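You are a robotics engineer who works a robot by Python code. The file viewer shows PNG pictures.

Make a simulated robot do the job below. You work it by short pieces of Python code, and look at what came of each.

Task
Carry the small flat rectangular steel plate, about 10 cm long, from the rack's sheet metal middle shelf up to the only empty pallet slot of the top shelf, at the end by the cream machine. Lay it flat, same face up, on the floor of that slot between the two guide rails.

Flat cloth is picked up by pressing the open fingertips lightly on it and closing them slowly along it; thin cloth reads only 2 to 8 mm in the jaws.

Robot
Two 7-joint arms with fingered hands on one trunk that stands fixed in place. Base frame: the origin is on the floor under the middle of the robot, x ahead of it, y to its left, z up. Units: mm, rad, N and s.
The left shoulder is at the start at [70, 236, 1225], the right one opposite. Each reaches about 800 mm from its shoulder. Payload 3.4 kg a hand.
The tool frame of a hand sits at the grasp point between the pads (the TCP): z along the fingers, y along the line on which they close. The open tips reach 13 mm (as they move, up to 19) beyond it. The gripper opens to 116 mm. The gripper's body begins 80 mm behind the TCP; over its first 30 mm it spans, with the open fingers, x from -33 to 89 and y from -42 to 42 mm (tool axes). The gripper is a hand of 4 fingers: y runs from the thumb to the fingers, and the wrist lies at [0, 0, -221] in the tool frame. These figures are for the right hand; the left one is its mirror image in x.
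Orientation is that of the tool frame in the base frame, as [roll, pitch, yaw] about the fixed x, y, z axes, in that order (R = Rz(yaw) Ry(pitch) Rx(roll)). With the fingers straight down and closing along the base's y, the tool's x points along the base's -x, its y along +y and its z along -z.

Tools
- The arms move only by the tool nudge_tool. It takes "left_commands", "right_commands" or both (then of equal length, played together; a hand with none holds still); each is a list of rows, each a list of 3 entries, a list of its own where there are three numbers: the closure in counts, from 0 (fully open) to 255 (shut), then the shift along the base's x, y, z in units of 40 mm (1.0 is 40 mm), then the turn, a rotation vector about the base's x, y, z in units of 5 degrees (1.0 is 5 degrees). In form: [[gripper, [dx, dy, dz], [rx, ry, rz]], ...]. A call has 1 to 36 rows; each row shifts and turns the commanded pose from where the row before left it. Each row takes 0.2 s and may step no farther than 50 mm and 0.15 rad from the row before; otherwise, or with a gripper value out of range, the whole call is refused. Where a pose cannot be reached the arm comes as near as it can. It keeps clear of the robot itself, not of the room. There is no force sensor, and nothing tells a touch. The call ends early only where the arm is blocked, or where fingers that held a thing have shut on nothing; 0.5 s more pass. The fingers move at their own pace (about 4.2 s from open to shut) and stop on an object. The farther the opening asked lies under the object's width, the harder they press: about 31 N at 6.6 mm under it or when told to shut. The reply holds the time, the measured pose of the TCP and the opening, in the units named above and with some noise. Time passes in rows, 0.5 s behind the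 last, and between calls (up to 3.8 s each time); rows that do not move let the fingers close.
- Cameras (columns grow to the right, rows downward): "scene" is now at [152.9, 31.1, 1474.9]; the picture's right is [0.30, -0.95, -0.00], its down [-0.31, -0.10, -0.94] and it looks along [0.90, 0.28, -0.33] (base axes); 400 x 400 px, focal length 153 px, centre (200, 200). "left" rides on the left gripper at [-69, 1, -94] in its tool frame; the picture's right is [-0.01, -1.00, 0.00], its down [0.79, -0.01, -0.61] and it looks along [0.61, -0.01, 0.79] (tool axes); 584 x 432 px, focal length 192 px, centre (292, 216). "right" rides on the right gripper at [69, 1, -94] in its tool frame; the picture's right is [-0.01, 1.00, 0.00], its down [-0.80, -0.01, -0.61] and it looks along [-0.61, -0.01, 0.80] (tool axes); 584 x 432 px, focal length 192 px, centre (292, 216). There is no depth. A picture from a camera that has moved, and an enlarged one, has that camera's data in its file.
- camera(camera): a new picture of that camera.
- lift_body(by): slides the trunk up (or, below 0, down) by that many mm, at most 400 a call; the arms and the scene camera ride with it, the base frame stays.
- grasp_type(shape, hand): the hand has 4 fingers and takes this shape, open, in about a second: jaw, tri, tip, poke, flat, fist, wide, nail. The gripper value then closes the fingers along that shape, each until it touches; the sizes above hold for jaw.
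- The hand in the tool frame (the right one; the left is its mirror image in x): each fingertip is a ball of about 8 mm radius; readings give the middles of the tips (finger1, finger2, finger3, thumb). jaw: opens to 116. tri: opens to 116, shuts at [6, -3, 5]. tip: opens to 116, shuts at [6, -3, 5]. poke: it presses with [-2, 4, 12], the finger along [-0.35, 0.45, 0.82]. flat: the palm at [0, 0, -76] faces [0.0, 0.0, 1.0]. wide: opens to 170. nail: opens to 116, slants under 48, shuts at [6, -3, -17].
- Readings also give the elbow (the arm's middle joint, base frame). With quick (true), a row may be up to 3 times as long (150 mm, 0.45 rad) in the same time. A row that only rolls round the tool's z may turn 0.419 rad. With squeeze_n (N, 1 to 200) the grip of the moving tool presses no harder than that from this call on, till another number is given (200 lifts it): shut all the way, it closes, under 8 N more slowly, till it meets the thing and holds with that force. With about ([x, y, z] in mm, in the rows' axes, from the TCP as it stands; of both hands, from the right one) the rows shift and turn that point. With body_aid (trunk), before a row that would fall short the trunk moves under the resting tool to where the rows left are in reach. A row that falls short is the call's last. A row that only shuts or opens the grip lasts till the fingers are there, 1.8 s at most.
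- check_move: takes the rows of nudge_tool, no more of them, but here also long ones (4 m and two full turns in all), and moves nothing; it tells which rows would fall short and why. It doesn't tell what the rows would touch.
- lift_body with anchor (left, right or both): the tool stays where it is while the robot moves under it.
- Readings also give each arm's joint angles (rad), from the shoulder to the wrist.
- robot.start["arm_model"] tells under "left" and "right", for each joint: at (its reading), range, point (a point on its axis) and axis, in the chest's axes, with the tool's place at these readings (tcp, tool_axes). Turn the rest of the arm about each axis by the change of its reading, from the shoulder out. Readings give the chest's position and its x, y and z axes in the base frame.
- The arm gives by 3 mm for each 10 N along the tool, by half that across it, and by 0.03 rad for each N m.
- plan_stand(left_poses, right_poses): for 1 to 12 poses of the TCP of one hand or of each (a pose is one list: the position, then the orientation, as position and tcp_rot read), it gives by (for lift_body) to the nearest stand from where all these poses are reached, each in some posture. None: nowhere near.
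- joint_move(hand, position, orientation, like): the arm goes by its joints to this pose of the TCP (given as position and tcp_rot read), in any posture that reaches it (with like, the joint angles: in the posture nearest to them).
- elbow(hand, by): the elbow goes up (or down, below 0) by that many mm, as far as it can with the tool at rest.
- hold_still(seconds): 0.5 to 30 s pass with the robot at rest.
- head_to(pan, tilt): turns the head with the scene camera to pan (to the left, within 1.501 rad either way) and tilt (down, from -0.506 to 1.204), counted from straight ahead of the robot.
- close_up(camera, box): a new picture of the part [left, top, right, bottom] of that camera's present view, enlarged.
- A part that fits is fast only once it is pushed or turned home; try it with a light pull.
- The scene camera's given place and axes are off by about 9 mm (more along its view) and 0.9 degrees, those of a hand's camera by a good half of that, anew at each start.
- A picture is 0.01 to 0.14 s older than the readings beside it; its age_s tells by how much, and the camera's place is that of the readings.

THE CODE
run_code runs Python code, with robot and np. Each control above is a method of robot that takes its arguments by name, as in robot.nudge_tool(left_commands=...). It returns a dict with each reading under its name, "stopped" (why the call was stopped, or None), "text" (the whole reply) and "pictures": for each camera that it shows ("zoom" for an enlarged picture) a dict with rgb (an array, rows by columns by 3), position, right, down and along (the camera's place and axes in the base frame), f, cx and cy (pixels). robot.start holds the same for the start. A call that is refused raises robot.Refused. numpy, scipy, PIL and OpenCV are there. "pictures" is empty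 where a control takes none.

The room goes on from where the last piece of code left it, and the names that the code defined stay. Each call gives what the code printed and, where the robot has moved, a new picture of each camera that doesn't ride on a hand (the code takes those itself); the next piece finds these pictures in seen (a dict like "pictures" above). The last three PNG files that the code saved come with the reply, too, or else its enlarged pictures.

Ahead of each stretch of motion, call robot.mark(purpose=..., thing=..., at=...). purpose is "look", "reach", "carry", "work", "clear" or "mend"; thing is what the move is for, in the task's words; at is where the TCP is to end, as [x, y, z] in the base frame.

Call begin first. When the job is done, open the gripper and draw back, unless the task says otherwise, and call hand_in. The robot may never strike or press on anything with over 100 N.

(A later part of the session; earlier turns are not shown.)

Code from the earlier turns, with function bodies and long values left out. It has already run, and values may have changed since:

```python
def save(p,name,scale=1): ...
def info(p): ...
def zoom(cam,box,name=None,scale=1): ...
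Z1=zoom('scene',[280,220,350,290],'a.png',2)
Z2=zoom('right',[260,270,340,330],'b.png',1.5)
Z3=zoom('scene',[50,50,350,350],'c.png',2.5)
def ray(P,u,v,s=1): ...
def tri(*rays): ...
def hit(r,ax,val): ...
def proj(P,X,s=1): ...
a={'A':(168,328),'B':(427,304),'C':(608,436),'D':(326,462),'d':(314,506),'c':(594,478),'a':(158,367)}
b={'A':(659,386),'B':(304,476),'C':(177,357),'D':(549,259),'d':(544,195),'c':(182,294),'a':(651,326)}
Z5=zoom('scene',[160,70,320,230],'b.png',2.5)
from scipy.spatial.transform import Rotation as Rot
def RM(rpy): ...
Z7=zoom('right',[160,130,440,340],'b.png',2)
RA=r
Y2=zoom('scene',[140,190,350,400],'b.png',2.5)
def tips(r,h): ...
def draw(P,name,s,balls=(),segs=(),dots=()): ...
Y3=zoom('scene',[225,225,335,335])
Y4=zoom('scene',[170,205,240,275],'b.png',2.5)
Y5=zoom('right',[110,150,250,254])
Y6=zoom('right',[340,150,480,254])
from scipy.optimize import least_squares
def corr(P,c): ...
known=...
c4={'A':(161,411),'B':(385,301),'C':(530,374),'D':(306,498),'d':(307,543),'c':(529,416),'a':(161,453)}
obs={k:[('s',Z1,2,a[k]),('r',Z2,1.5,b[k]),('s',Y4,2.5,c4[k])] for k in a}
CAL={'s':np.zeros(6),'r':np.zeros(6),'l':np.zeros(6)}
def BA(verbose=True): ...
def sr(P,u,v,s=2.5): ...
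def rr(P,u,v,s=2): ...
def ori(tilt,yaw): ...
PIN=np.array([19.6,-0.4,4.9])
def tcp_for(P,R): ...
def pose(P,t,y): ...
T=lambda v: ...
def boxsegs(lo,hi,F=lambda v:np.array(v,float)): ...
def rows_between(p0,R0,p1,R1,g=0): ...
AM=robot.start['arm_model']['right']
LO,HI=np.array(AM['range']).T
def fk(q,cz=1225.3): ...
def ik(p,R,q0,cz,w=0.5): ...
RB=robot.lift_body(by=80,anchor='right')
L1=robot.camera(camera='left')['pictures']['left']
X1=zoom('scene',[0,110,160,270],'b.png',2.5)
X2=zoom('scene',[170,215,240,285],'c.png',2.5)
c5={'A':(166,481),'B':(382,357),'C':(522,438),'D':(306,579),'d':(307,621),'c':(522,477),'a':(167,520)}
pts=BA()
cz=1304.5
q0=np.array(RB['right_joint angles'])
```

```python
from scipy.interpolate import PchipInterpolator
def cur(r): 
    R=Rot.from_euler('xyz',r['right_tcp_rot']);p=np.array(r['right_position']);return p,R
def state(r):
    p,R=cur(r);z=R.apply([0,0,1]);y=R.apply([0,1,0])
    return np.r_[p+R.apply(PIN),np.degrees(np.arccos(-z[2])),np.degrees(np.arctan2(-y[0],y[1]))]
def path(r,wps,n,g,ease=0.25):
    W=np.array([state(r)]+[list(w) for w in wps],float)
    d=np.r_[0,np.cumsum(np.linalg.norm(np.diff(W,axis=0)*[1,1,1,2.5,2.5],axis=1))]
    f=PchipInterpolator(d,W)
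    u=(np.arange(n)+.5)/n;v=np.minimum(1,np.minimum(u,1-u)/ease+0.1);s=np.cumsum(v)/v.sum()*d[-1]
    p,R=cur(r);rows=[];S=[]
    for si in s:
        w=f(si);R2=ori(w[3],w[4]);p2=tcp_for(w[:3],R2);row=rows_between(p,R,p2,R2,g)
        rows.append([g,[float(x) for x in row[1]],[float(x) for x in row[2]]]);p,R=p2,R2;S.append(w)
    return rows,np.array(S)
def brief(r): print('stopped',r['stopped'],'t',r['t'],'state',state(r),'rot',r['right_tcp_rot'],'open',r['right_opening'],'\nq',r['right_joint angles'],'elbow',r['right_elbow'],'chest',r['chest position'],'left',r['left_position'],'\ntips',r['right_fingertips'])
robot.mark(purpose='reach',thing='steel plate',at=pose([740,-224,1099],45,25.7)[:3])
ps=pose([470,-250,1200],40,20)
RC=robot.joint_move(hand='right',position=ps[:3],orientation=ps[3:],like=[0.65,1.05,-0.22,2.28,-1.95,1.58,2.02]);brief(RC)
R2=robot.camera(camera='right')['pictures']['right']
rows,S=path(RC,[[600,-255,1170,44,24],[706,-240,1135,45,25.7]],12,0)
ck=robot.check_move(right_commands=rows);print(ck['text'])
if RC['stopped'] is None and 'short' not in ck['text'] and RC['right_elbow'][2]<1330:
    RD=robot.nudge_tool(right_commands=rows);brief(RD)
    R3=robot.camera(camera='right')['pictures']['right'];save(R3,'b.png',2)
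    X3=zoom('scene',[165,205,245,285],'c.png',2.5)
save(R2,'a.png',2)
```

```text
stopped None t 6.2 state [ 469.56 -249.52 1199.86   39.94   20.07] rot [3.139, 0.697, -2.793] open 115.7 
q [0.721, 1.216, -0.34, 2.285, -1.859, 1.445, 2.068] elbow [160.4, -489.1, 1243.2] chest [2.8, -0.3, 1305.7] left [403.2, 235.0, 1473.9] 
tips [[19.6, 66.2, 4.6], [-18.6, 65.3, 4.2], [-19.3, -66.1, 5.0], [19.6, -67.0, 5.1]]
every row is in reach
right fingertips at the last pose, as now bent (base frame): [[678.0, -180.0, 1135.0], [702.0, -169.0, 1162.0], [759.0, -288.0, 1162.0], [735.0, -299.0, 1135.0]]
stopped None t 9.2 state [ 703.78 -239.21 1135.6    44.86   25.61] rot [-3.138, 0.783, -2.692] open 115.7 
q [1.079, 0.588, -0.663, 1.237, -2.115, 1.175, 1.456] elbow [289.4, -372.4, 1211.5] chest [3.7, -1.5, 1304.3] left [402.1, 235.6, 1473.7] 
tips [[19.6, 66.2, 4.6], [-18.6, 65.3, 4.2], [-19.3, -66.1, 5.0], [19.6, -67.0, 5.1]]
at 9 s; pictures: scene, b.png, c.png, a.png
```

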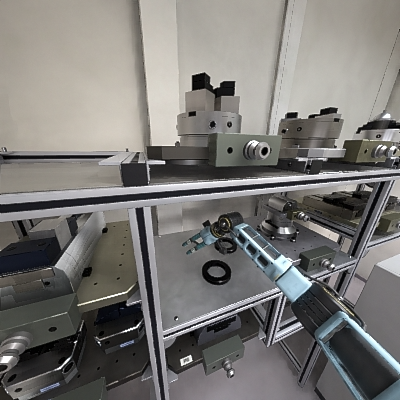

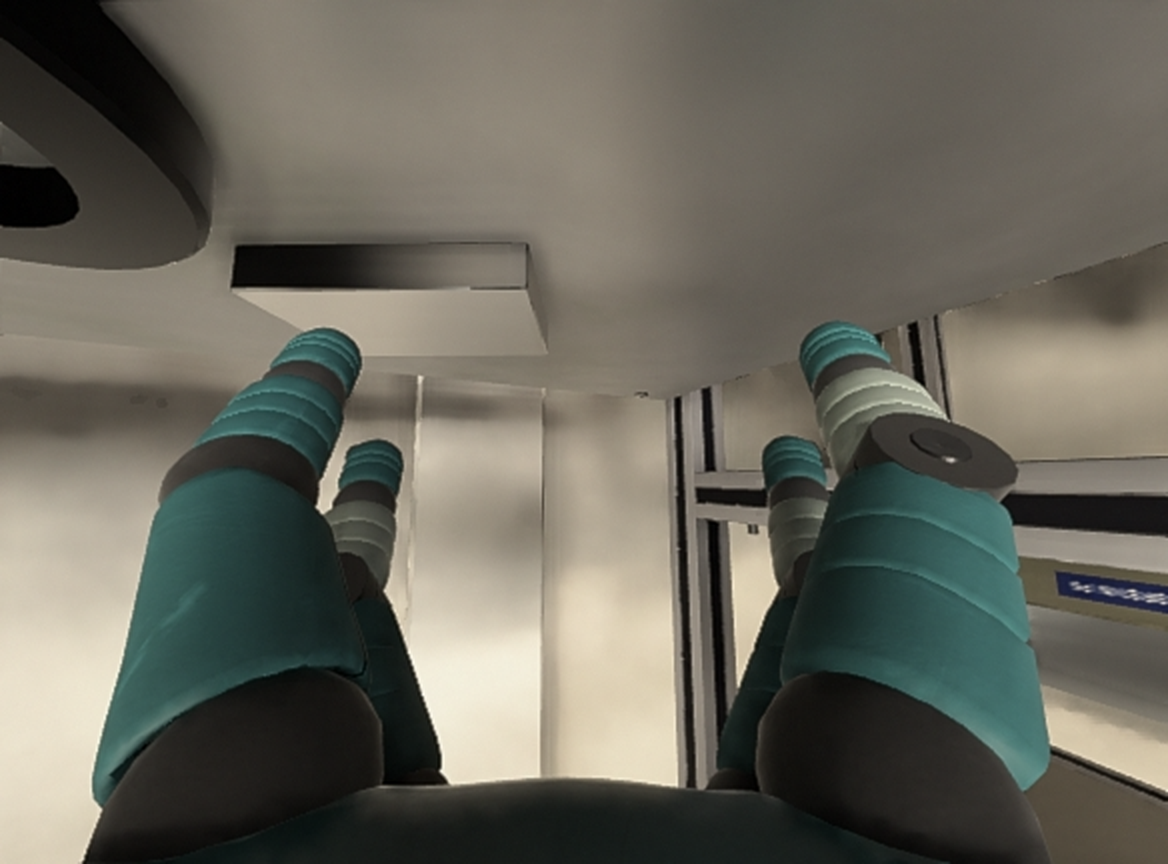

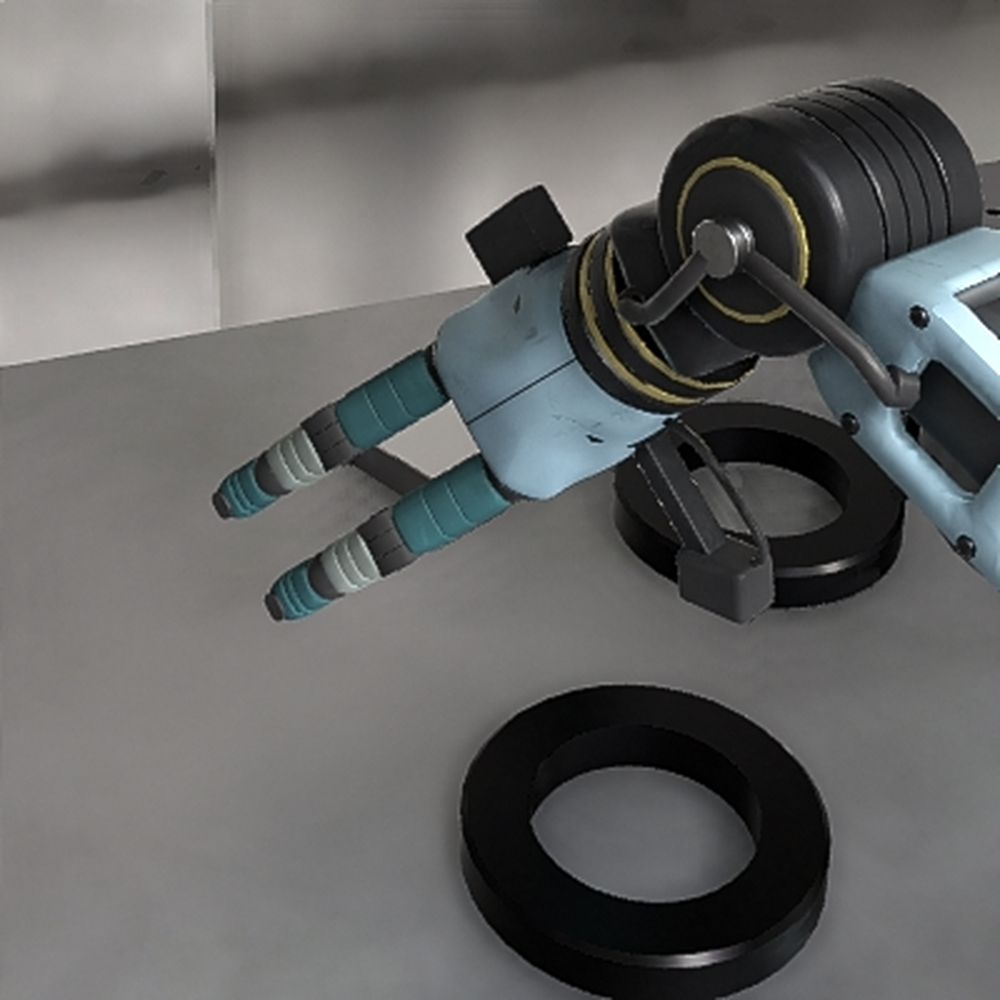

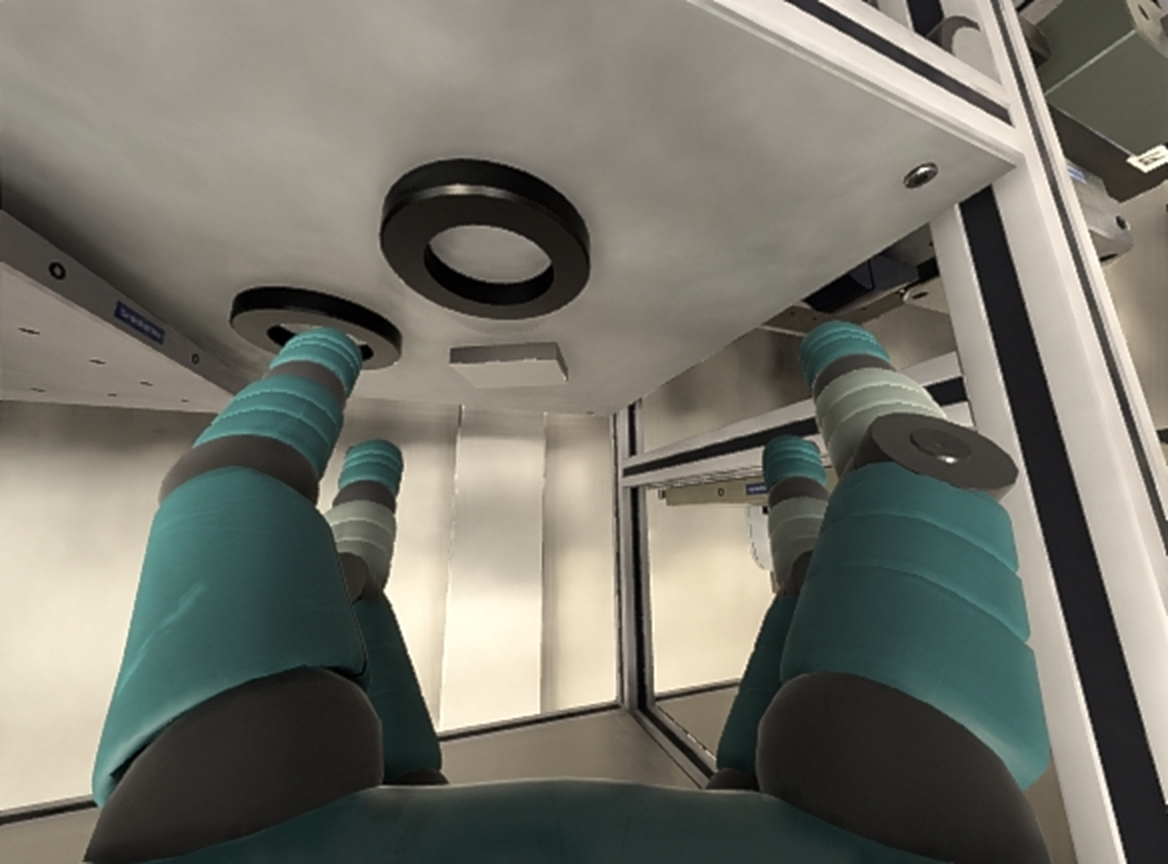

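```python
psegs=lambda p:[(p[x],p[y]) for x,y in ['AB','BC','CD','DA','Dd','Cc','cd']]
print(RD['text']);print(info(R3));print(info(X3));print(info(R2))
draw(corr(X3,CAL['s']),'a.png',2.5,tips(RD,'right'),psegs(pts))
draw(corr(R3,CAL['r']),'b.png',2,tips(RD,'right'),psegs(pts),[pts['screw2']])
draw(corr(R2,CAL['r']),'c.png',2,tips(RC,'right'),psegs(pts),[pts['screw2'],pts['screw']])
for r in (RA,RB,RC,RD):
    J,t,M=fk(np.array(r['right_joint angles']),r['chest position'][2]);print(t,r['right_position'],Rot.from_matrix(M).as_euler('xyz'),r['right_tcp_rot'],J[3],r['right_elbow'])
```

```text
t: 9.2
left_position: [402.1, 235.6, 1473.7]
left_tcp_rot: [-3.14, -0.002, -3.142]
left_opening: 115.9
left_shape: jaw
left_fingertips: [[-19.2, 65.9, 5.1], [19.3, 66.2, 4.8], [19.0, -65.8, 4.9], [-18.7, -66.0, 4.8]]
left_joint angles: [2.885, 0.461, -2.388, 1.187, -0.569, 2.009, -1.11]
left_elbow: [152.9, 340.7, 1547.7]
right_position: [713.0, -234.3, 1152.9]
right_tcp_rot: [-3.138, 0.783, -2.692]
right_opening: 115.7
right_shape: jaw
right_fingertips: [[19.6, 66.2, 4.6], [-18.6, 65.3, 4.2], [-19.3, -66.1, 5.0], [19.6, -67.0, 5.1]]
right_joint angles: [1.079, 0.588, -0.663, 1.237, -2.115, 1.175, 1.456]
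right_elbow: [289.4, -372.4, 1211.5]
right joints allow a turn about the tool's z of: [1.92, -4.538]
trunk travel left (down, up): [-811.0, 129.0]
chest position: [3.7, -1.5, 1304.3]
chest axes: [[1.0, 0.0, -0.0027], [0.0, 1.0, 0.0003], [0.0027, -0.0003, 1.0]]
head pan, tilt: [-0.349, 0.333]
{'position': array([ 609.3, -284.6, 1170.1]), 'right': array([-0.43,  0.91,  0.  ]), 'down': array([0.12, 0.05, 0.99]), 'along': array([ 0.9 ,  0.42, -0.14]), 'f': 192.5, 'cx': 292.0, 'cy': 216.0, 'age_s': 0.049}
{'position': array([ 153.4,  -36.4, 1555.1]), 'right': array([-0.34, -0.94,  0.  ]), 'down': array([-0.31,  0.11, -0.94]), 'along': array([ 0.89, -0.32, -0.33]), 'f': 766.0, 'cx': 175.0, 'cy': -25.0, 'age_s': 0.046}
{'position': array([ 374.3, -283.3, 1243.9]), 'right': array([-0.34,  0.94,  0.01]), 'down': array([0.21, 0.07, 0.98]), 'along': array([ 0.92,  0.33, -0.22]), 'f': 192.5, 'cx': 292.0, 'cy': 216.0, 'age_s': 0.038}
[ 307.58 -235.5  1279.31] [308.7, -236.3, 1276.6] [3.14 0.   3.14] [3.14, 0.0, 3.141] [  56.58 -401.14 1444.47] [55.2, -401.6, 1443.0]
[ 307.08 -235.15 1277.16] [308.3, -236.2, 1276.5] [3.14 0.   3.14] [3.14, 0.0, 3.139] [  62.51 -417.46 1509.54] [61.6, -417.3, 1509.2]
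[ 480.21 -244.84 1218.83] [480.6, -245.1, 1216.2] [-3.14  0.7  -2.79] [3.139, 0.697, -2.793] [ 160.36 -488.61 1245.85] [160.4, -489.1, 1243.2]
[ 712.43 -233.52 1154.92] [713.0, -234.3, 1152.9] [-3.14  0.79 -2.69] [-3.138, 0.783, -2.692] [ 291.41 -372.53 1212.7 ] [289.4, -372.4, 1211.5]
at 9 s; pictures: a.png, b.png, c.png
```

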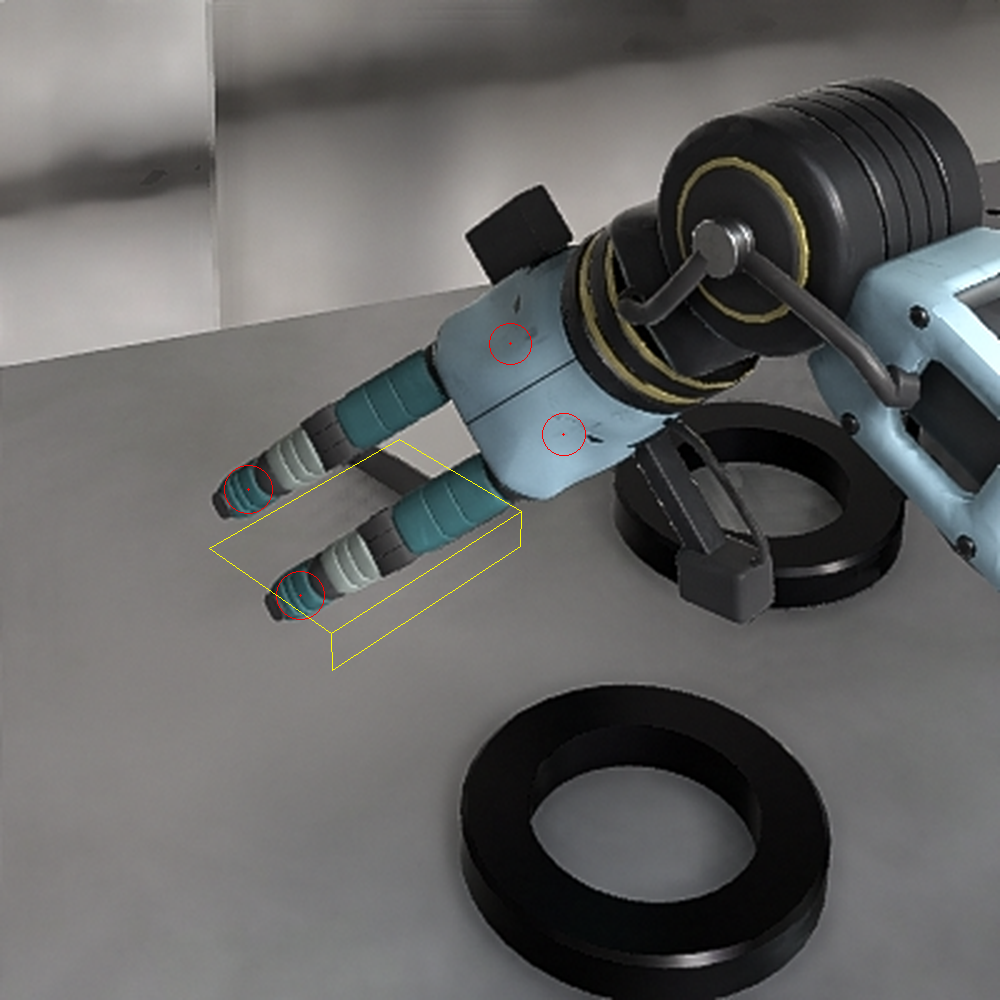

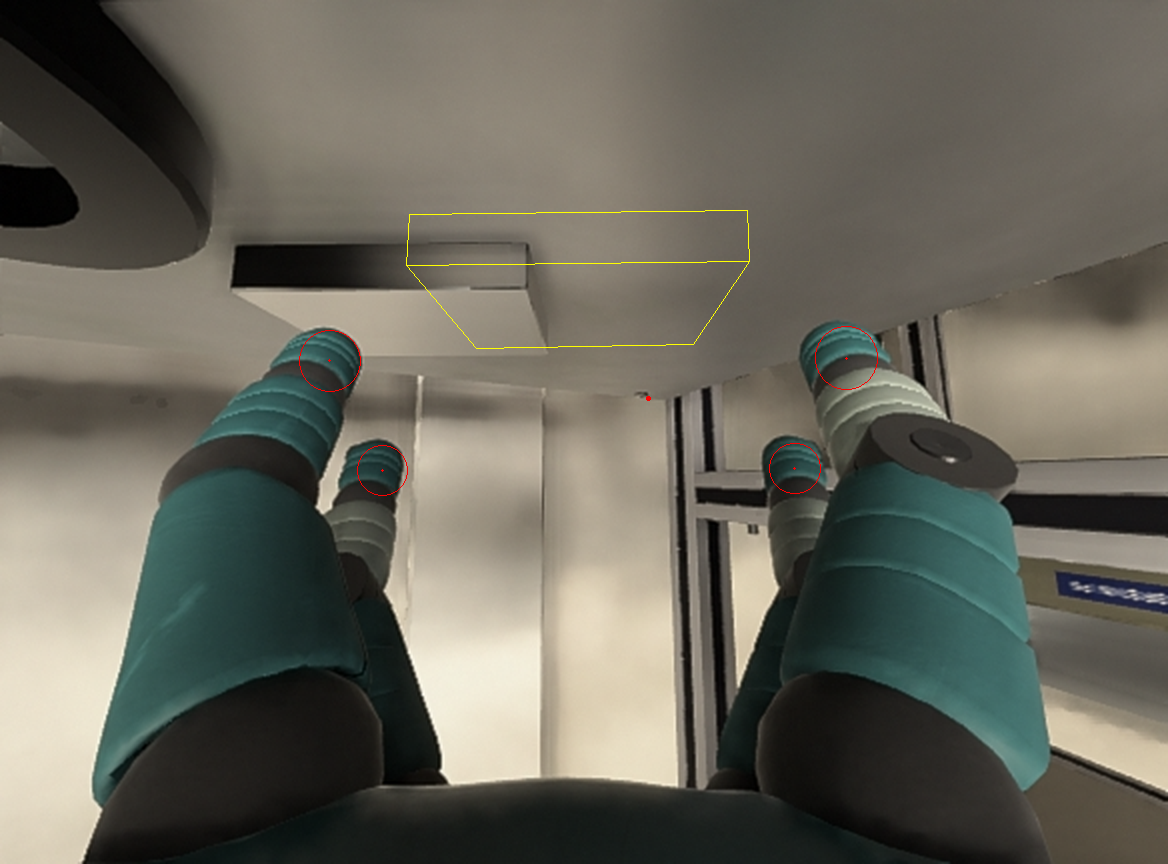

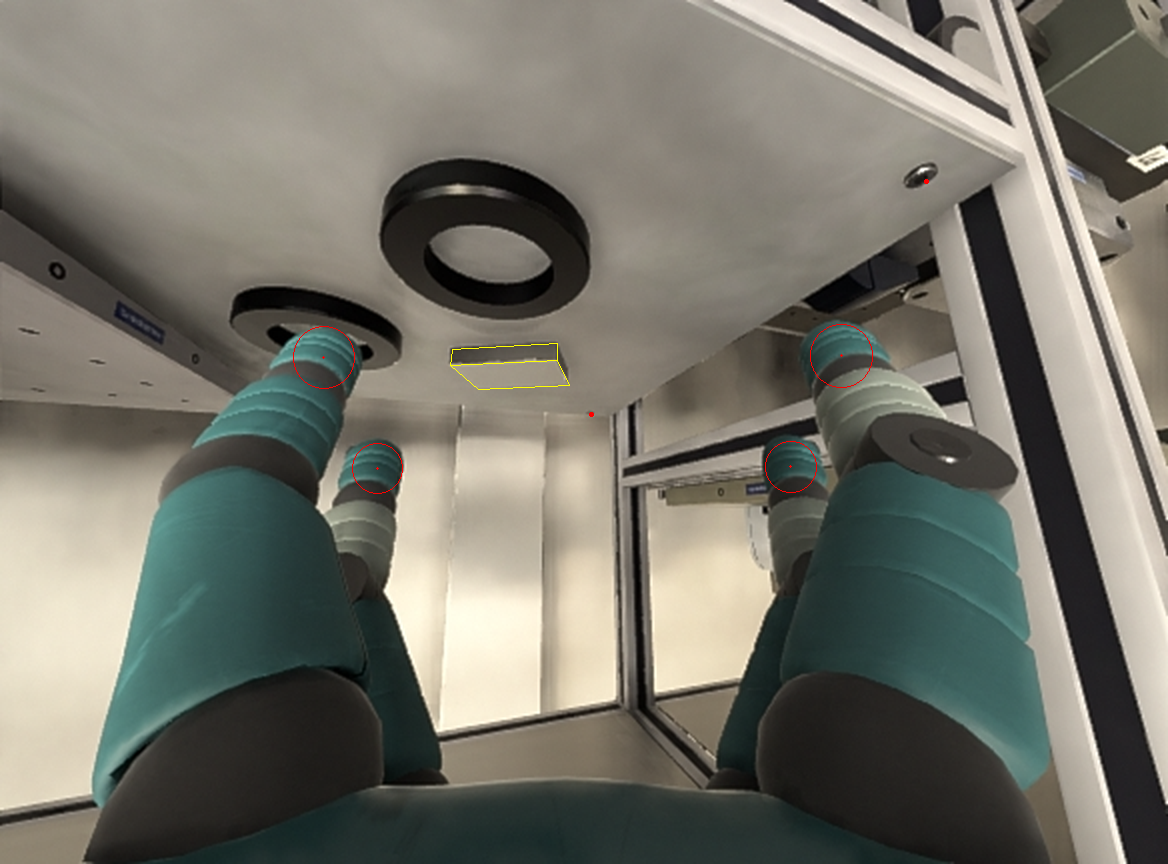

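```python
W1=zoom('right',[90,80,300,235],'a.png',2)
W2=zoom('right',[0,0,584,432]);save(W2,'b.png',2)
W3=zoom('scene',[180,220,246,286],'c.png',2.5)
print(info(W1),info(W2))
```

```text
{'position': array([ 609.7, -284.4, 1170.1]), 'right': array([-0.42,  0.91,  0.  ]), 'down': array([0.12, 0.05, 0.99]), 'along': array([ 0.9 ,  0.42, -0.14]), 'f': 535.4, 'cx': 561.8, 'cy': 378.7, 'age_s': 0.049} {'position': array([ 609.7, -284.4, 1170.1]), 'right': array([-0.42,  0.91,  0.  ]), 'down': array([0.12, 0.05, 0.99]), 'along': array([ 0.9 ,  0.42, -0.14]), 'f': 192.5, 'cx': 292.0, 'cy': 216.0, 'age_s': 0.049}
at 9 s; pictures: a.png, b.png, c.png
```

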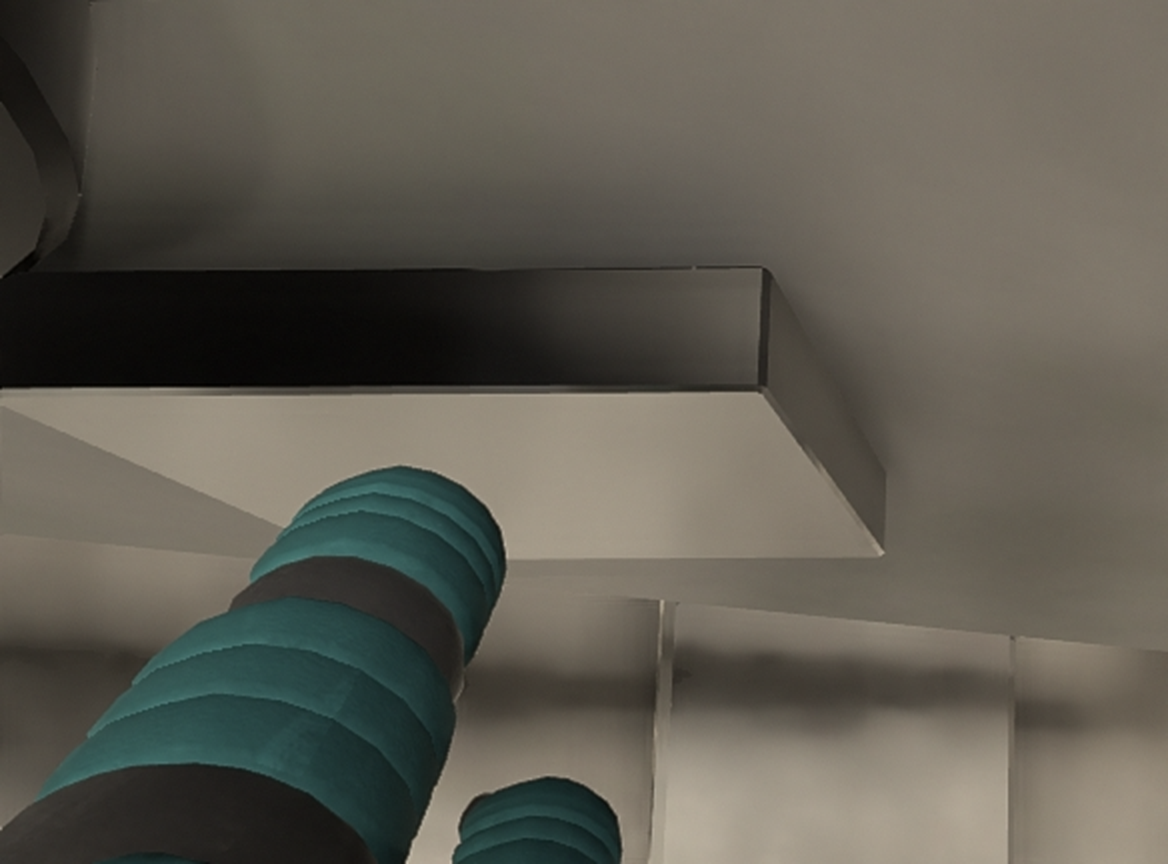

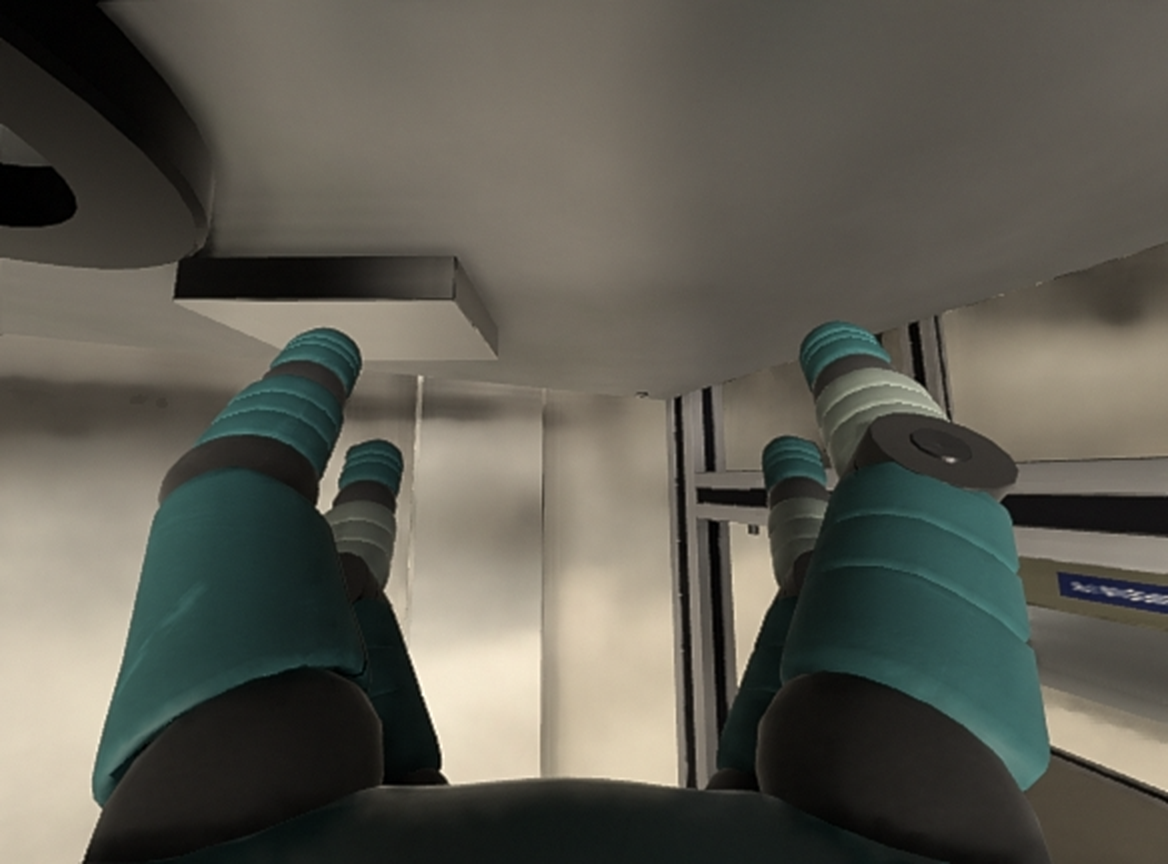

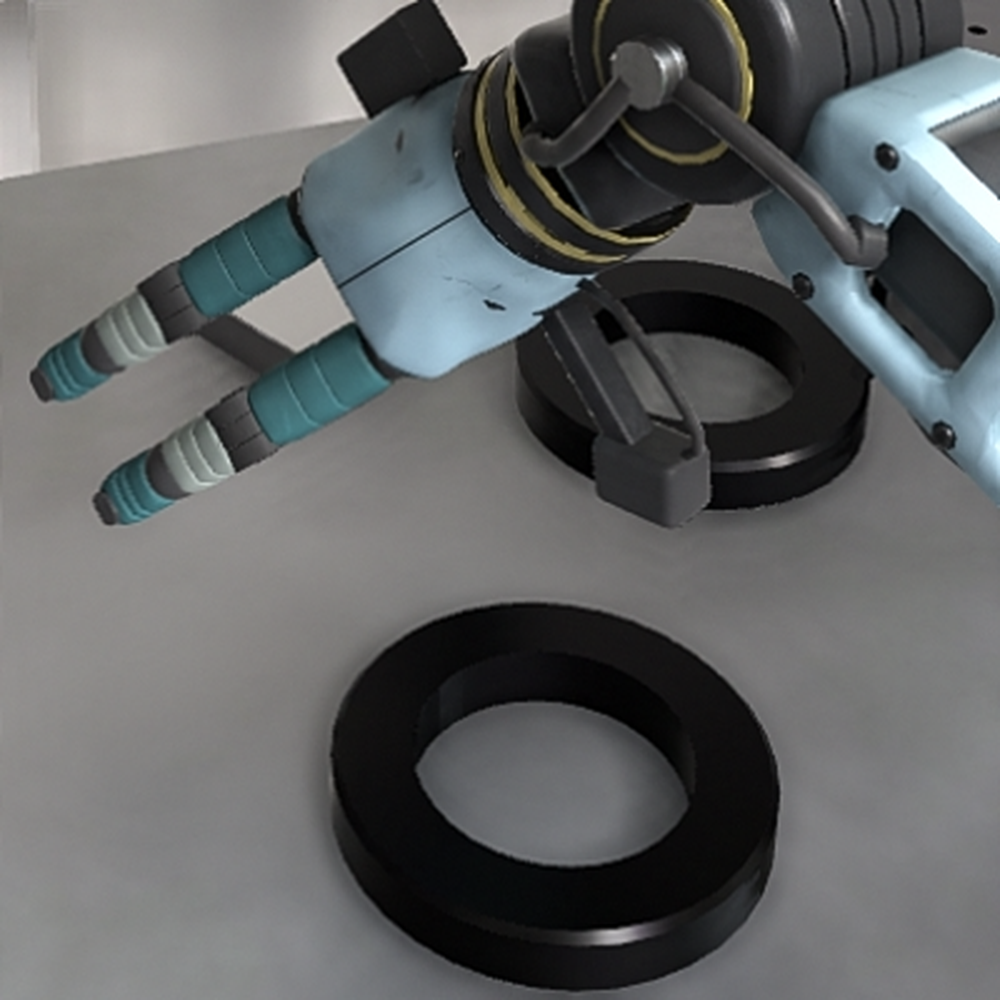

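```python
robot.mark(purpose='look',thing='steel plate',at=RD['right_position'])
RE=robot.hold_still(seconds=0.5);brief(RE)
W4=zoom('right',[70,75,270,223],'a.png',2)
W5=zoom('right',[0,0,584,432]);save(W5,'b.png',2)
for P in (W2,):
    for n,uv,z in [('C',(174,300),1105),('c',(178,259),1089.5),('D',(453,299),1105),('d',(455,256),1089.5),('A',(497,358),1105)]:
        print(n,hit(rr(P,*uv),2,z))
```

```text
stopped None t 10.0 state [ 704.18 -239.11 1135.6    44.86   25.61] rot [-3.138, 0.783, -2.692] open 115.7 
q [1.08, 0.588, -0.665, 1.236, -2.115, 1.173, 1.456] elbow [289.4, -372.4, 1211.5] chest [3.8, -1.5, 1304.3] left [402.3, 235.7, 1473.6] 
tips [[19.6, 66.2, 4.6], [-18.6, 65.3, 4.2], [-19.3, -66.1, 5.0], [19.6, -67.0, 5.1]]
C [ 789.88 -354.34 1105.  ]
c [ 791.23 -355.4  1089.5 ]
D [ 748.95 -268.01 1105.  ]
d [ 748.55 -268.02 1089.5 ]
A [ 805.41 -240.5  1105.  ]
at 10 s; pictures: scene, a.png, b.png
```

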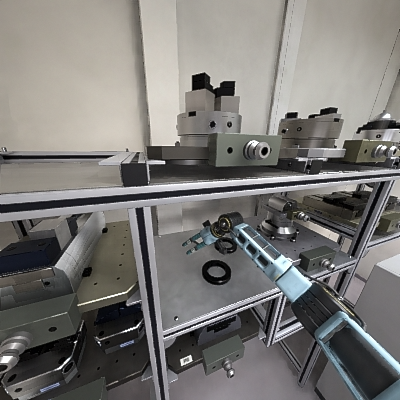

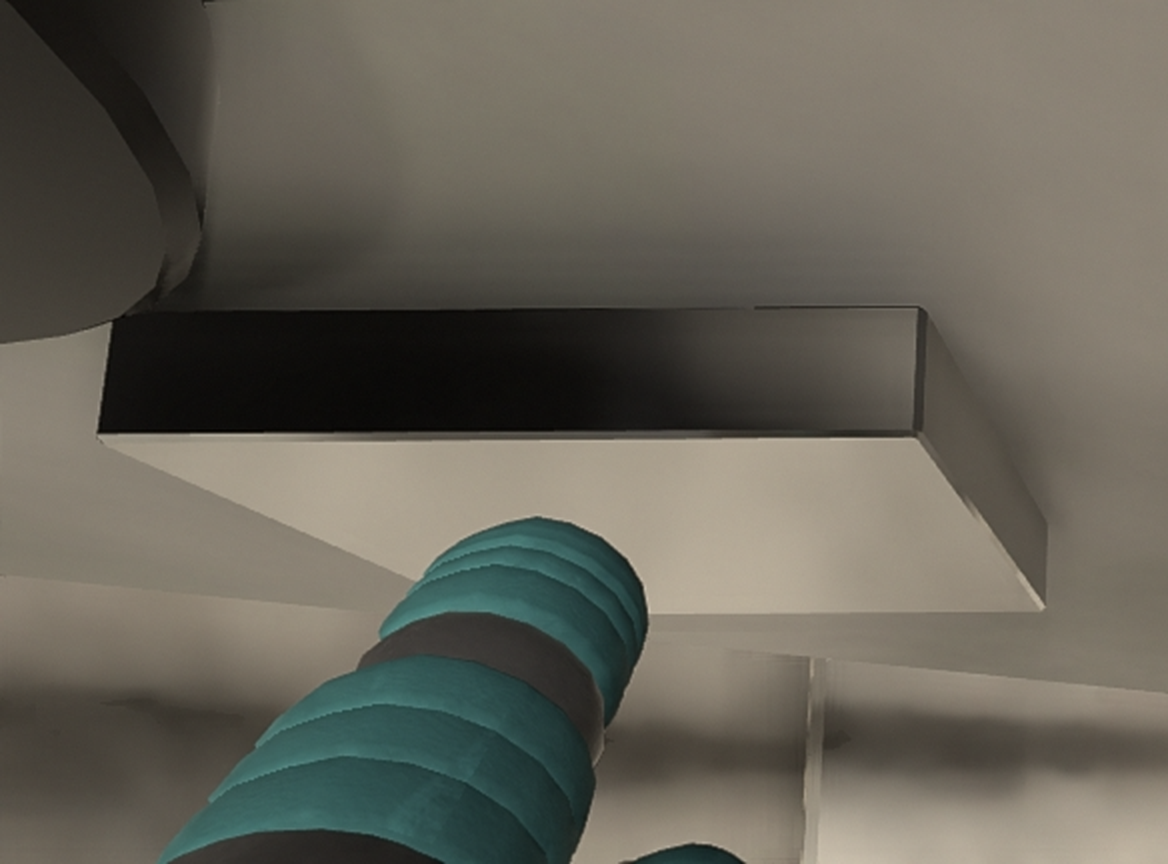

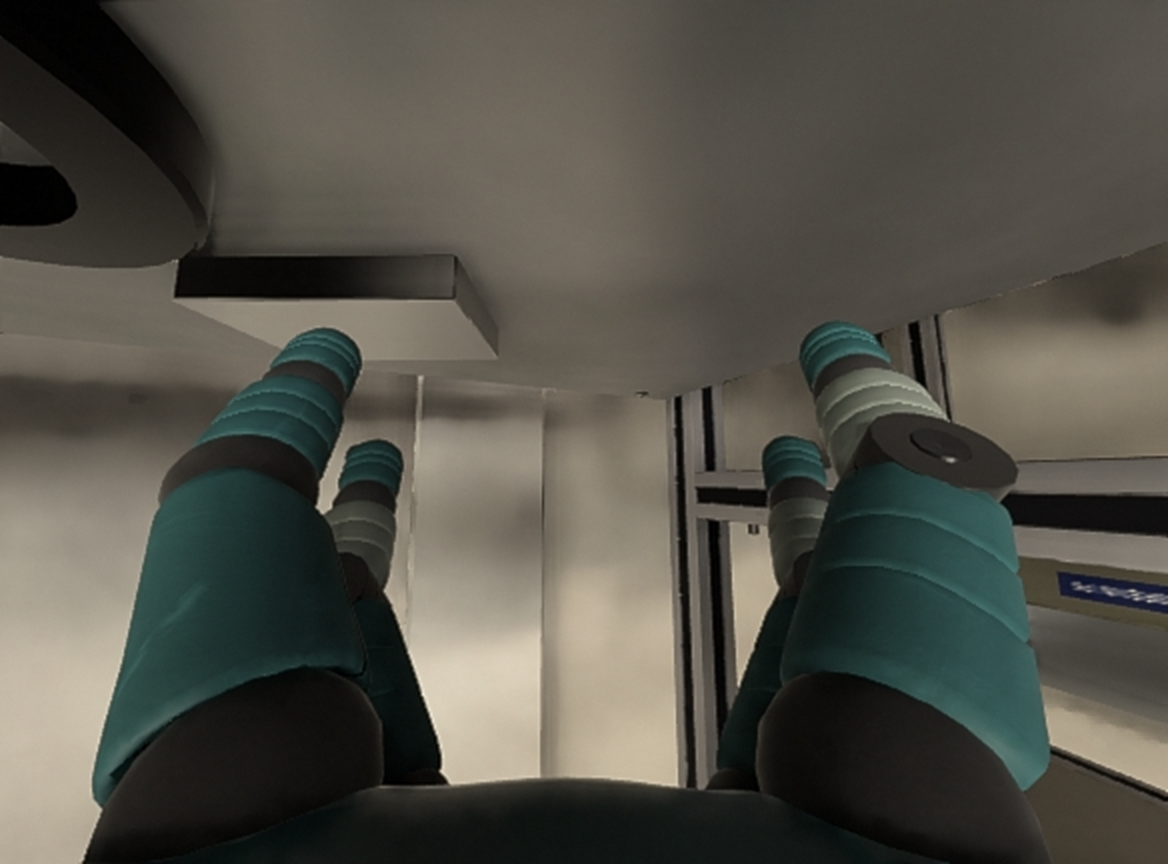

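```python
SG={'A':(1,1),'B':(1,-1),'C':(-1,-1),'D':(-1,1)}
def plate(x,y,yaw,z0,dims,pitch=0,roll=0):
    L,W,H=dims;R=Rot.from_euler('ZYX',[yaw,pitch,roll],degrees=True);o=np.array([x,y,z0+H/2]);out={}
    for k,(su,sn) in SG.items():
        out[k]=o+R.apply([su*W/2,sn*L/2,H/2]);out[k.lower()]=o+R.apply([su*W/2,sn*L/2,-H/2])
    return out
w4={'C':(97,436),'D':(919,436),'d':(923,307),'A':(1045,610),'a':(1047,521)}
r2={'C':(449,364),'c':(451,348),'D':(555,358),'d':(555,342),'A':(567,383),'B':(475,388)}
views=[('s',Z1,2,a,0,0),('r',Z2,1.5,b,0,1),('s',Y4,2.5,c4,0,2),('s',X2,2.5,c5,0,3),('r',R2,2,r2,0,4),('r',W4,2,w4,1,5)]
free={'screw':[('s',Z3,2.5,(780,889),0),('s',Y2,2.5,(167,510),2),('r',Y6,2,(307,588),1),('r',R2,2,(920,176),4)],
'screw2':[('s',Y2,2.5,(90,159),2),('r',Z7,2,(758,805),1),('r',R2,2,(590,412),4),('r',W5,2,(642,394),5)],
'h1':[('s',Y3,2.5,(157,666),2),('r',Y5,2,(1108,379),1)],'h2':[('s',Y3,2.5,(220,761),2),('r',Y5,2,(1085,264),1)]}
tD=tips(RD,'right');known2=known+[('s',X3,2.5,(293,599),tD[0]),('s',X3,2.5,(241,495),tD[1])]
def res(x):
    C={'s':x[:6],'r':x[6:12]};dims=x[12:15];z0=x[15];PL=[plate(*x[16:19],z0,dims),plate(*x[19:22],z0,dims)]
    V=x[22:58].reshape(6,6);F=dict(zip(free,x[58:].reshape(-1,3)));e=[]
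    e+=list(C['s']/[7,7,12,.012,.012,.012])+list(C['r']/[4,4,7,.007,.007,.007])+list((V/[.7,.7,.7,.0015,.0015,.0015]).ravel())
    for c,P,s,uv,T in known2:
        Q=corr(P,C[c]);z=(T-Q['position'])@Q['along'];e+=list((proj(Q,T,s)-uv)/(P['f']*s)*z/(1.0+z/600))
    for c,P,s,o,ip,iv in views:
        Q=corr(P,C[c]+V[iv])
        for k in o: e+=list((proj(Q,PL[ip][k],s)-o[k])/1.5)
    for k in free:
        for c,P,s,uv,iv in free[k]: e+=list((proj(corr(P,C[c]+V[iv]),F[k],s)-uv)/1.5)
    e+=[(F['screw'][2]-z0-1.5)/1,(F['screw2'][2]-z0-1.5)/1]
    return np.array(e)
x0=np.r_[CAL['s'],CAL['r'],97.5,64.4,15.5,1090,740,-224,25.5,799,-298,25.5,np.zeros(36),np.concatenate([pts[k] for k in free])]
sol=least_squares(res,x0,x_scale='jac');x=sol.x;sd=np.sqrt(np.diag(np.linalg.inv(sol.jac.T@sol.jac)))
print(np.sqrt(np.mean(sol.fun**2)),x[:3],np.degrees(x[3:6]),x[6:9],np.degrees(x[9:12]));print(x[12:22],sd[12:22]);print(x[22:58].reshape(6,6)[:,:3])
CAL['s'],CAL['r']=x[:6],x[6:12];DIM=x[12:15];Z0=x[15];PP=x[19:22]
def circ(Ps):
    Ps=np.array(Ps)[:,:2];s=least_squares(lambda c:np.linalg.norm(Ps-c[:2],axis=1)-c[2],np.r_[Ps.mean(0),55]);return s.x
print('far ring',circ([hit(sr(Y4,*uv),2,Z0+15) for uv in [(639,335),(984,370),(780,265),(850,441)]]),'near',circ([hit(sr(Y4,*uv),2,Z0+15) for uv in [(461,680),(902,715),(655,549),(715,838)]]))
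print([hit(rr(W5,*uv),2,Z0+15) for uv in [(208,222),(120,267),(10,258)]])
for t,y in [(54,25.5),(54,18),(54,12),(52,8),(52,5),(50,3)]:
    rows,S=path(RE,[[770,-295,1128,t,y],[PP[0],PP[1],Z0+10,t,y]],8,0)
    print(t,y,robot.check_move(right_commands=rows)['text'])
```

```text
0.5719829629332391 [-4.29 -1.14 12.27] [-0.05  0.22 -1.02] [ 1.24 -2.01  9.42] [-0.44 -0.43 -0.02]
[  99.56   66.66   16.22 1086.7   744.72 -227.36   26.1   804.05 -297.81   25.04] [0.4  0.31 0.15 0.96 1.74 1.04 0.18 1.33 0.99 0.25]
[[-0.06  0.3   0.11]
 [-0.2  -0.15  0.41]
 [-0.   -0.38 -0.2 ]
 [-0.02 -0.18  0.07]
 [ 0.03  0.24 -0.19]
 [ 0.17 -0.12  0.04]]
far ring [ 724.59 -382.22   57.1 ] near [ 584.03 -265.16   56.87]
[array([ 738.35, -328.1 , 1101.7 ]), array([ 776.35, -361.9 , 1101.7 ]), array([ 782.98, -387.89, 1101.7 ])]
54 25.5 right hand would fall short: row 7, 8 (row 7: the arm is stretched; short by 17.0 mm and 0.0 rad; no clear posture reaches the last pose from here; with body_aid the robot looks for a place from which the rows are in reach)
right fingertips at the last pose, as now bent (base frame): [[778.0, -239.0, 1097.0], [798.0, -230.0, 1127.0], [855.0, -349.0, 1127.0], [835.0, -358.0, 1096.0]]
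54 18 right hand would fall short: row 8 (row 8: the arm is stretched; short by 8.0 mm and 0.0 rad; no clear posture reaches the last pose from here; with body_aid the robot looks for a place from which the rows are in reach)
right fingertips at the last pose, as now bent (base frame): [[786.0, -236.0, 1097.0], [807.0, -229.0, 1127.0], [848.0, -355.0, 1127.0], [827.0, -362.0, 1096.0]]
54 12 every row is in reach
right fingertips at the last pose, as now bent (base frame): [[793.0, -234.0, 1096.0], [815.0, -229.0, 1127.0], [842.0, -359.0, 1127.0], [820.0, -363.0, 1096.0]]
52 8 every row is in reach
right fingertips at the last pose, as now bent (base frame): [[797.0, -233.0, 1097.0], [821.0, -230.0, 1127.0], [839.0, -361.0, 1126.0], [816.0, -364.0, 1096.0]]
52 5 every row is in reach
right fingertips at the last pose, as now bent (base frame): [[801.0, -233.0, 1097.0], [824.0, -231.0, 1127.0], [836.0, -362.0, 1126.0], [812.0, -364.0, 1096.0]]
50 3 every row is in reach
right fingertips at the last pose, as now bent (base frame): [[803.0, -233.0, 1097.0], [828.0, -232.0, 1126.0], [834.0, -363.0, 1126.0], [810.0, -365.0, 1097.0]]
at 10 s; pictures: scene
```

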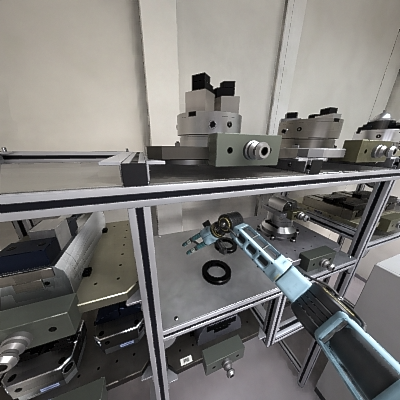

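```python
robot.mark(purpose='reach',thing='steel plate',at=pose([802,-299,Z0+10.5],52,9)[:3])
rows,S=path(RE,[[752,-287,1132,49,14],[790,-302,1120,52,9]],8,0)
RF=robot.nudge_tool(right_commands=rows);brief(RF)
PL=plate(*PP,Z0,DIM)
V1=zoom('right',[142,70,442,292]);draw(corr(V1,CAL['r']),'a.png',2,tips(RF,'right'),psegs(PL))
print({k:proj(corr(V1,CAL['r']),PL[k],2) for k in PL})
V2=zoom('scene',[185,210,255,280]);draw(corr(V2,CAL['s']),'b.png',2.5,tips(RF,'right'),psegs(PL))
```

```text
stopped None t 12.1 state [ 792.92 -302.91 1119.06   51.85    9.23] rot [3.141, 0.905, -2.981] open 115.7 
q [1.237, 0.401, -0.675, 0.679, -2.255, 0.846, 1.436] elbow [322.8, -327.3, 1239.6] chest [4.0, -1.4, 1304.3] left [402.2, 235.7, 1473.7] 
tips [[19.6, 66.2, 4.6], [-18.6, 65.3, 4.2], [-19.3, -66.1, 5.0], [19.6, -67.0, 5.1]]
{'A': array([925.39, 363.98]), 'a': array([924.47, 270.36]), 'B': array([410.94, 404.63]), 'b': array([410.49, 327.76]), 'C': array([141.97, 291.32]), 'c': array([141.49, 162.29]), 'D': array([1041.54,  162.21]), 'd': array([1039.55,  -22.16])}
at 12 s; pictures: scene, a.png, b.png
```

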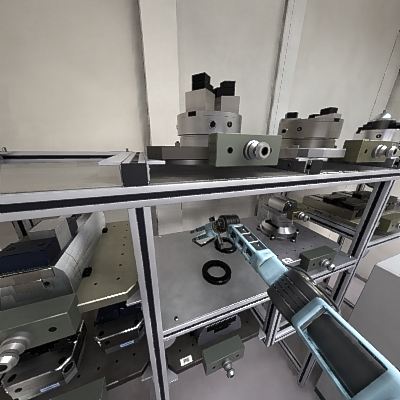

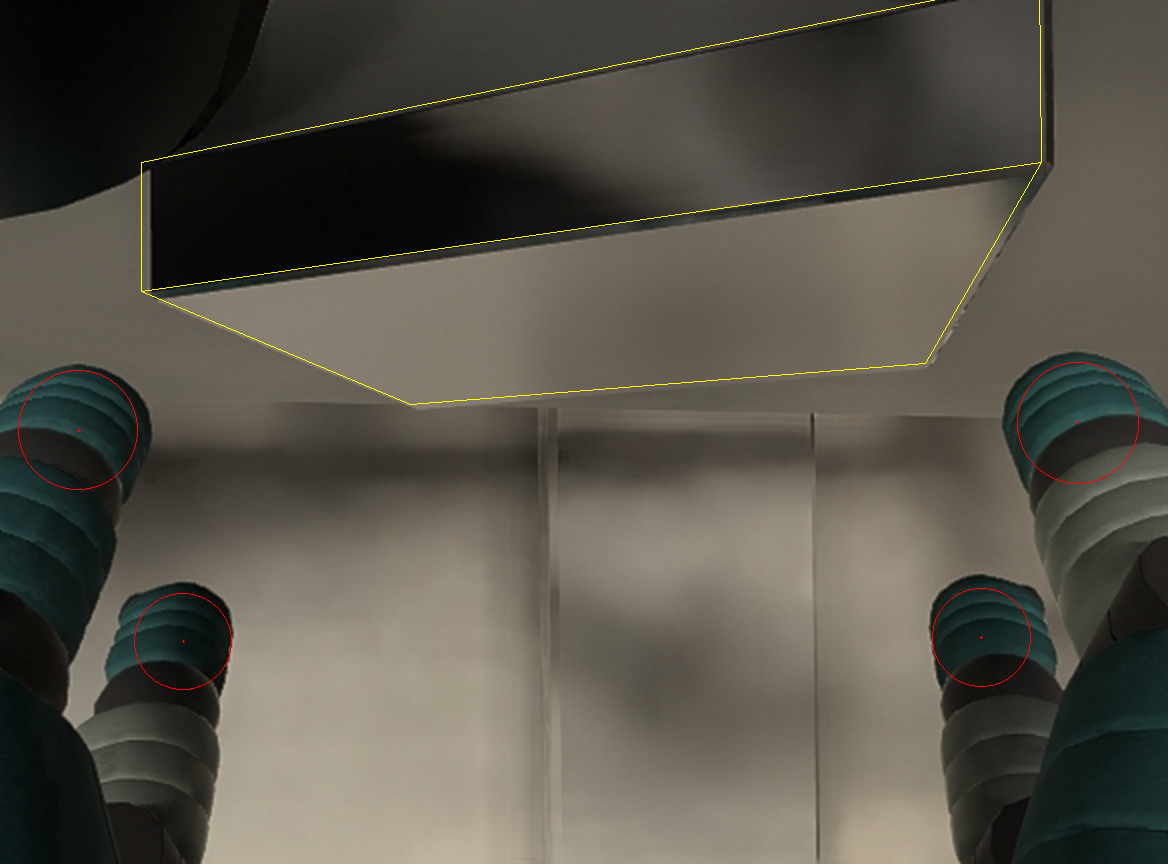

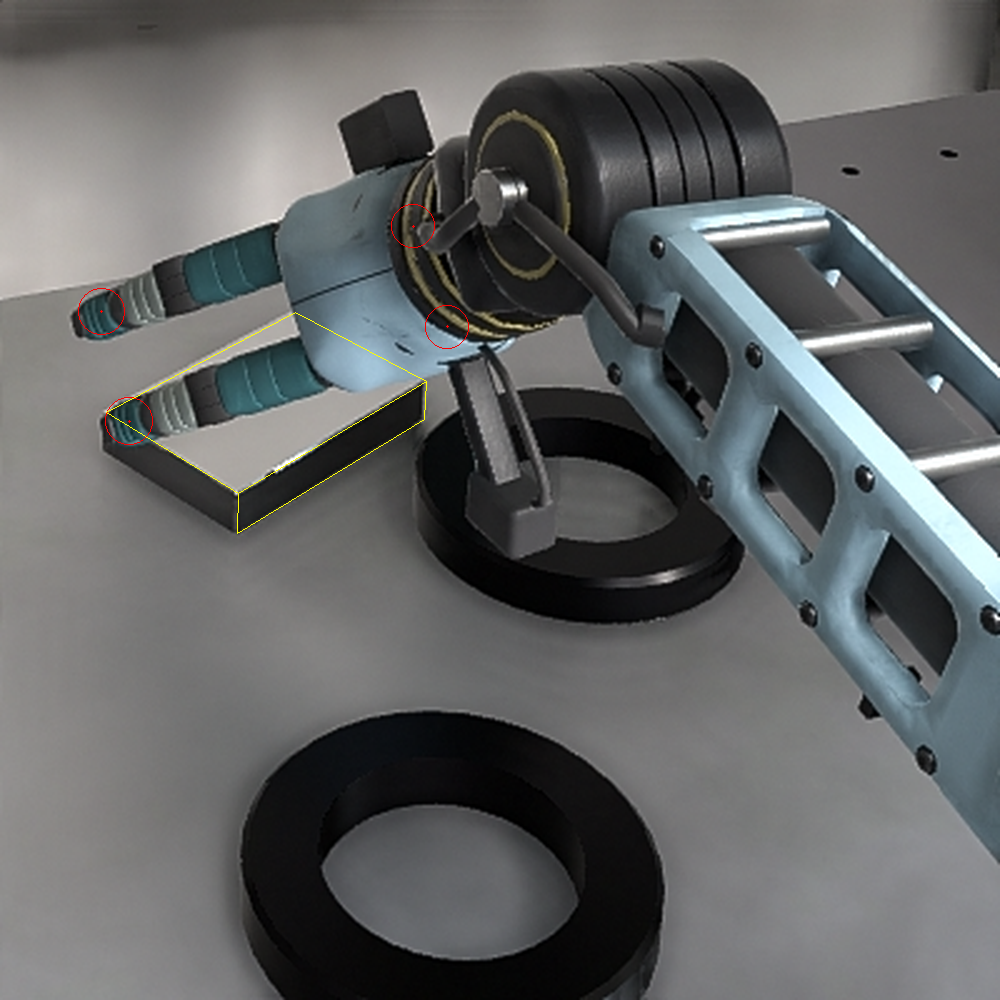

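```python
def fake(w):
    p=pose(w[:3],w[3],w[4]);return {'right_position':p[:3],'right_tcp_rot':p[3:]}
w1=[802,-299,Z0+10.5,52,9];w2=[774,-250,Z0+10.5,51,8]
rows=path(RF,[w1],4,0)[0]+path(fake(w1),[w2],8,0)[0]
ck=robot.check_move(right_commands=rows);print(ck['text'])
if 'short' not in ck['text']:
    robot.mark(purpose='work',thing='steel plate',at=pose(w2[:3],*w2[3:])[:3])
    RG=robot.nudge_tool(right_commands=rows);brief(RG)
```

```text
every row is in reach
right fingertips at the last pose, as now bent (base frame): [[765.0, -185.0, 1098.0], [788.0, -181.0, 1128.0], [806.0, -312.0, 1128.0], [783.0, -315.0, 1098.0]]
stopped None t 14.9 state [ 773.51 -251.54 1097.96   51.23    7.83] rot [-3.125, 0.894, -2.992] open 114.8 
q [1.124, 0.419, -0.744, 0.934, -2.421, 0.89, 1.726] elbow [313.7, -331.4, 1212.1] chest [3.1, -1.6, 1304.5] left [404.6, 234.6, 1473.3] 
tips [[19.6, 66.2, 4.6], [-18.6, 65.3, 4.2], [-19.3, -66.1, 5.0], [18.7, -65.8, 3.6]]
at 15 s; pictures: scene
```

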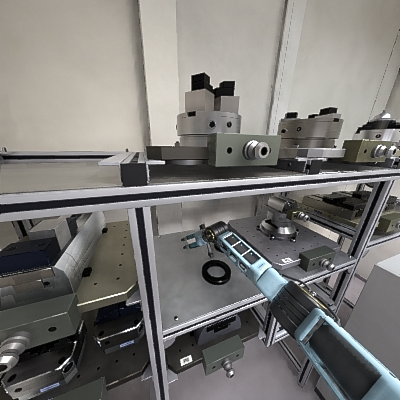

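```python
V3=zoom('right',[122,90,462,342],'a.png',2)
V4=zoom('scene',[175,210,245,280],'b.png',2.5)
```

```text
at 15 s; pictures: a.png, b.png
```

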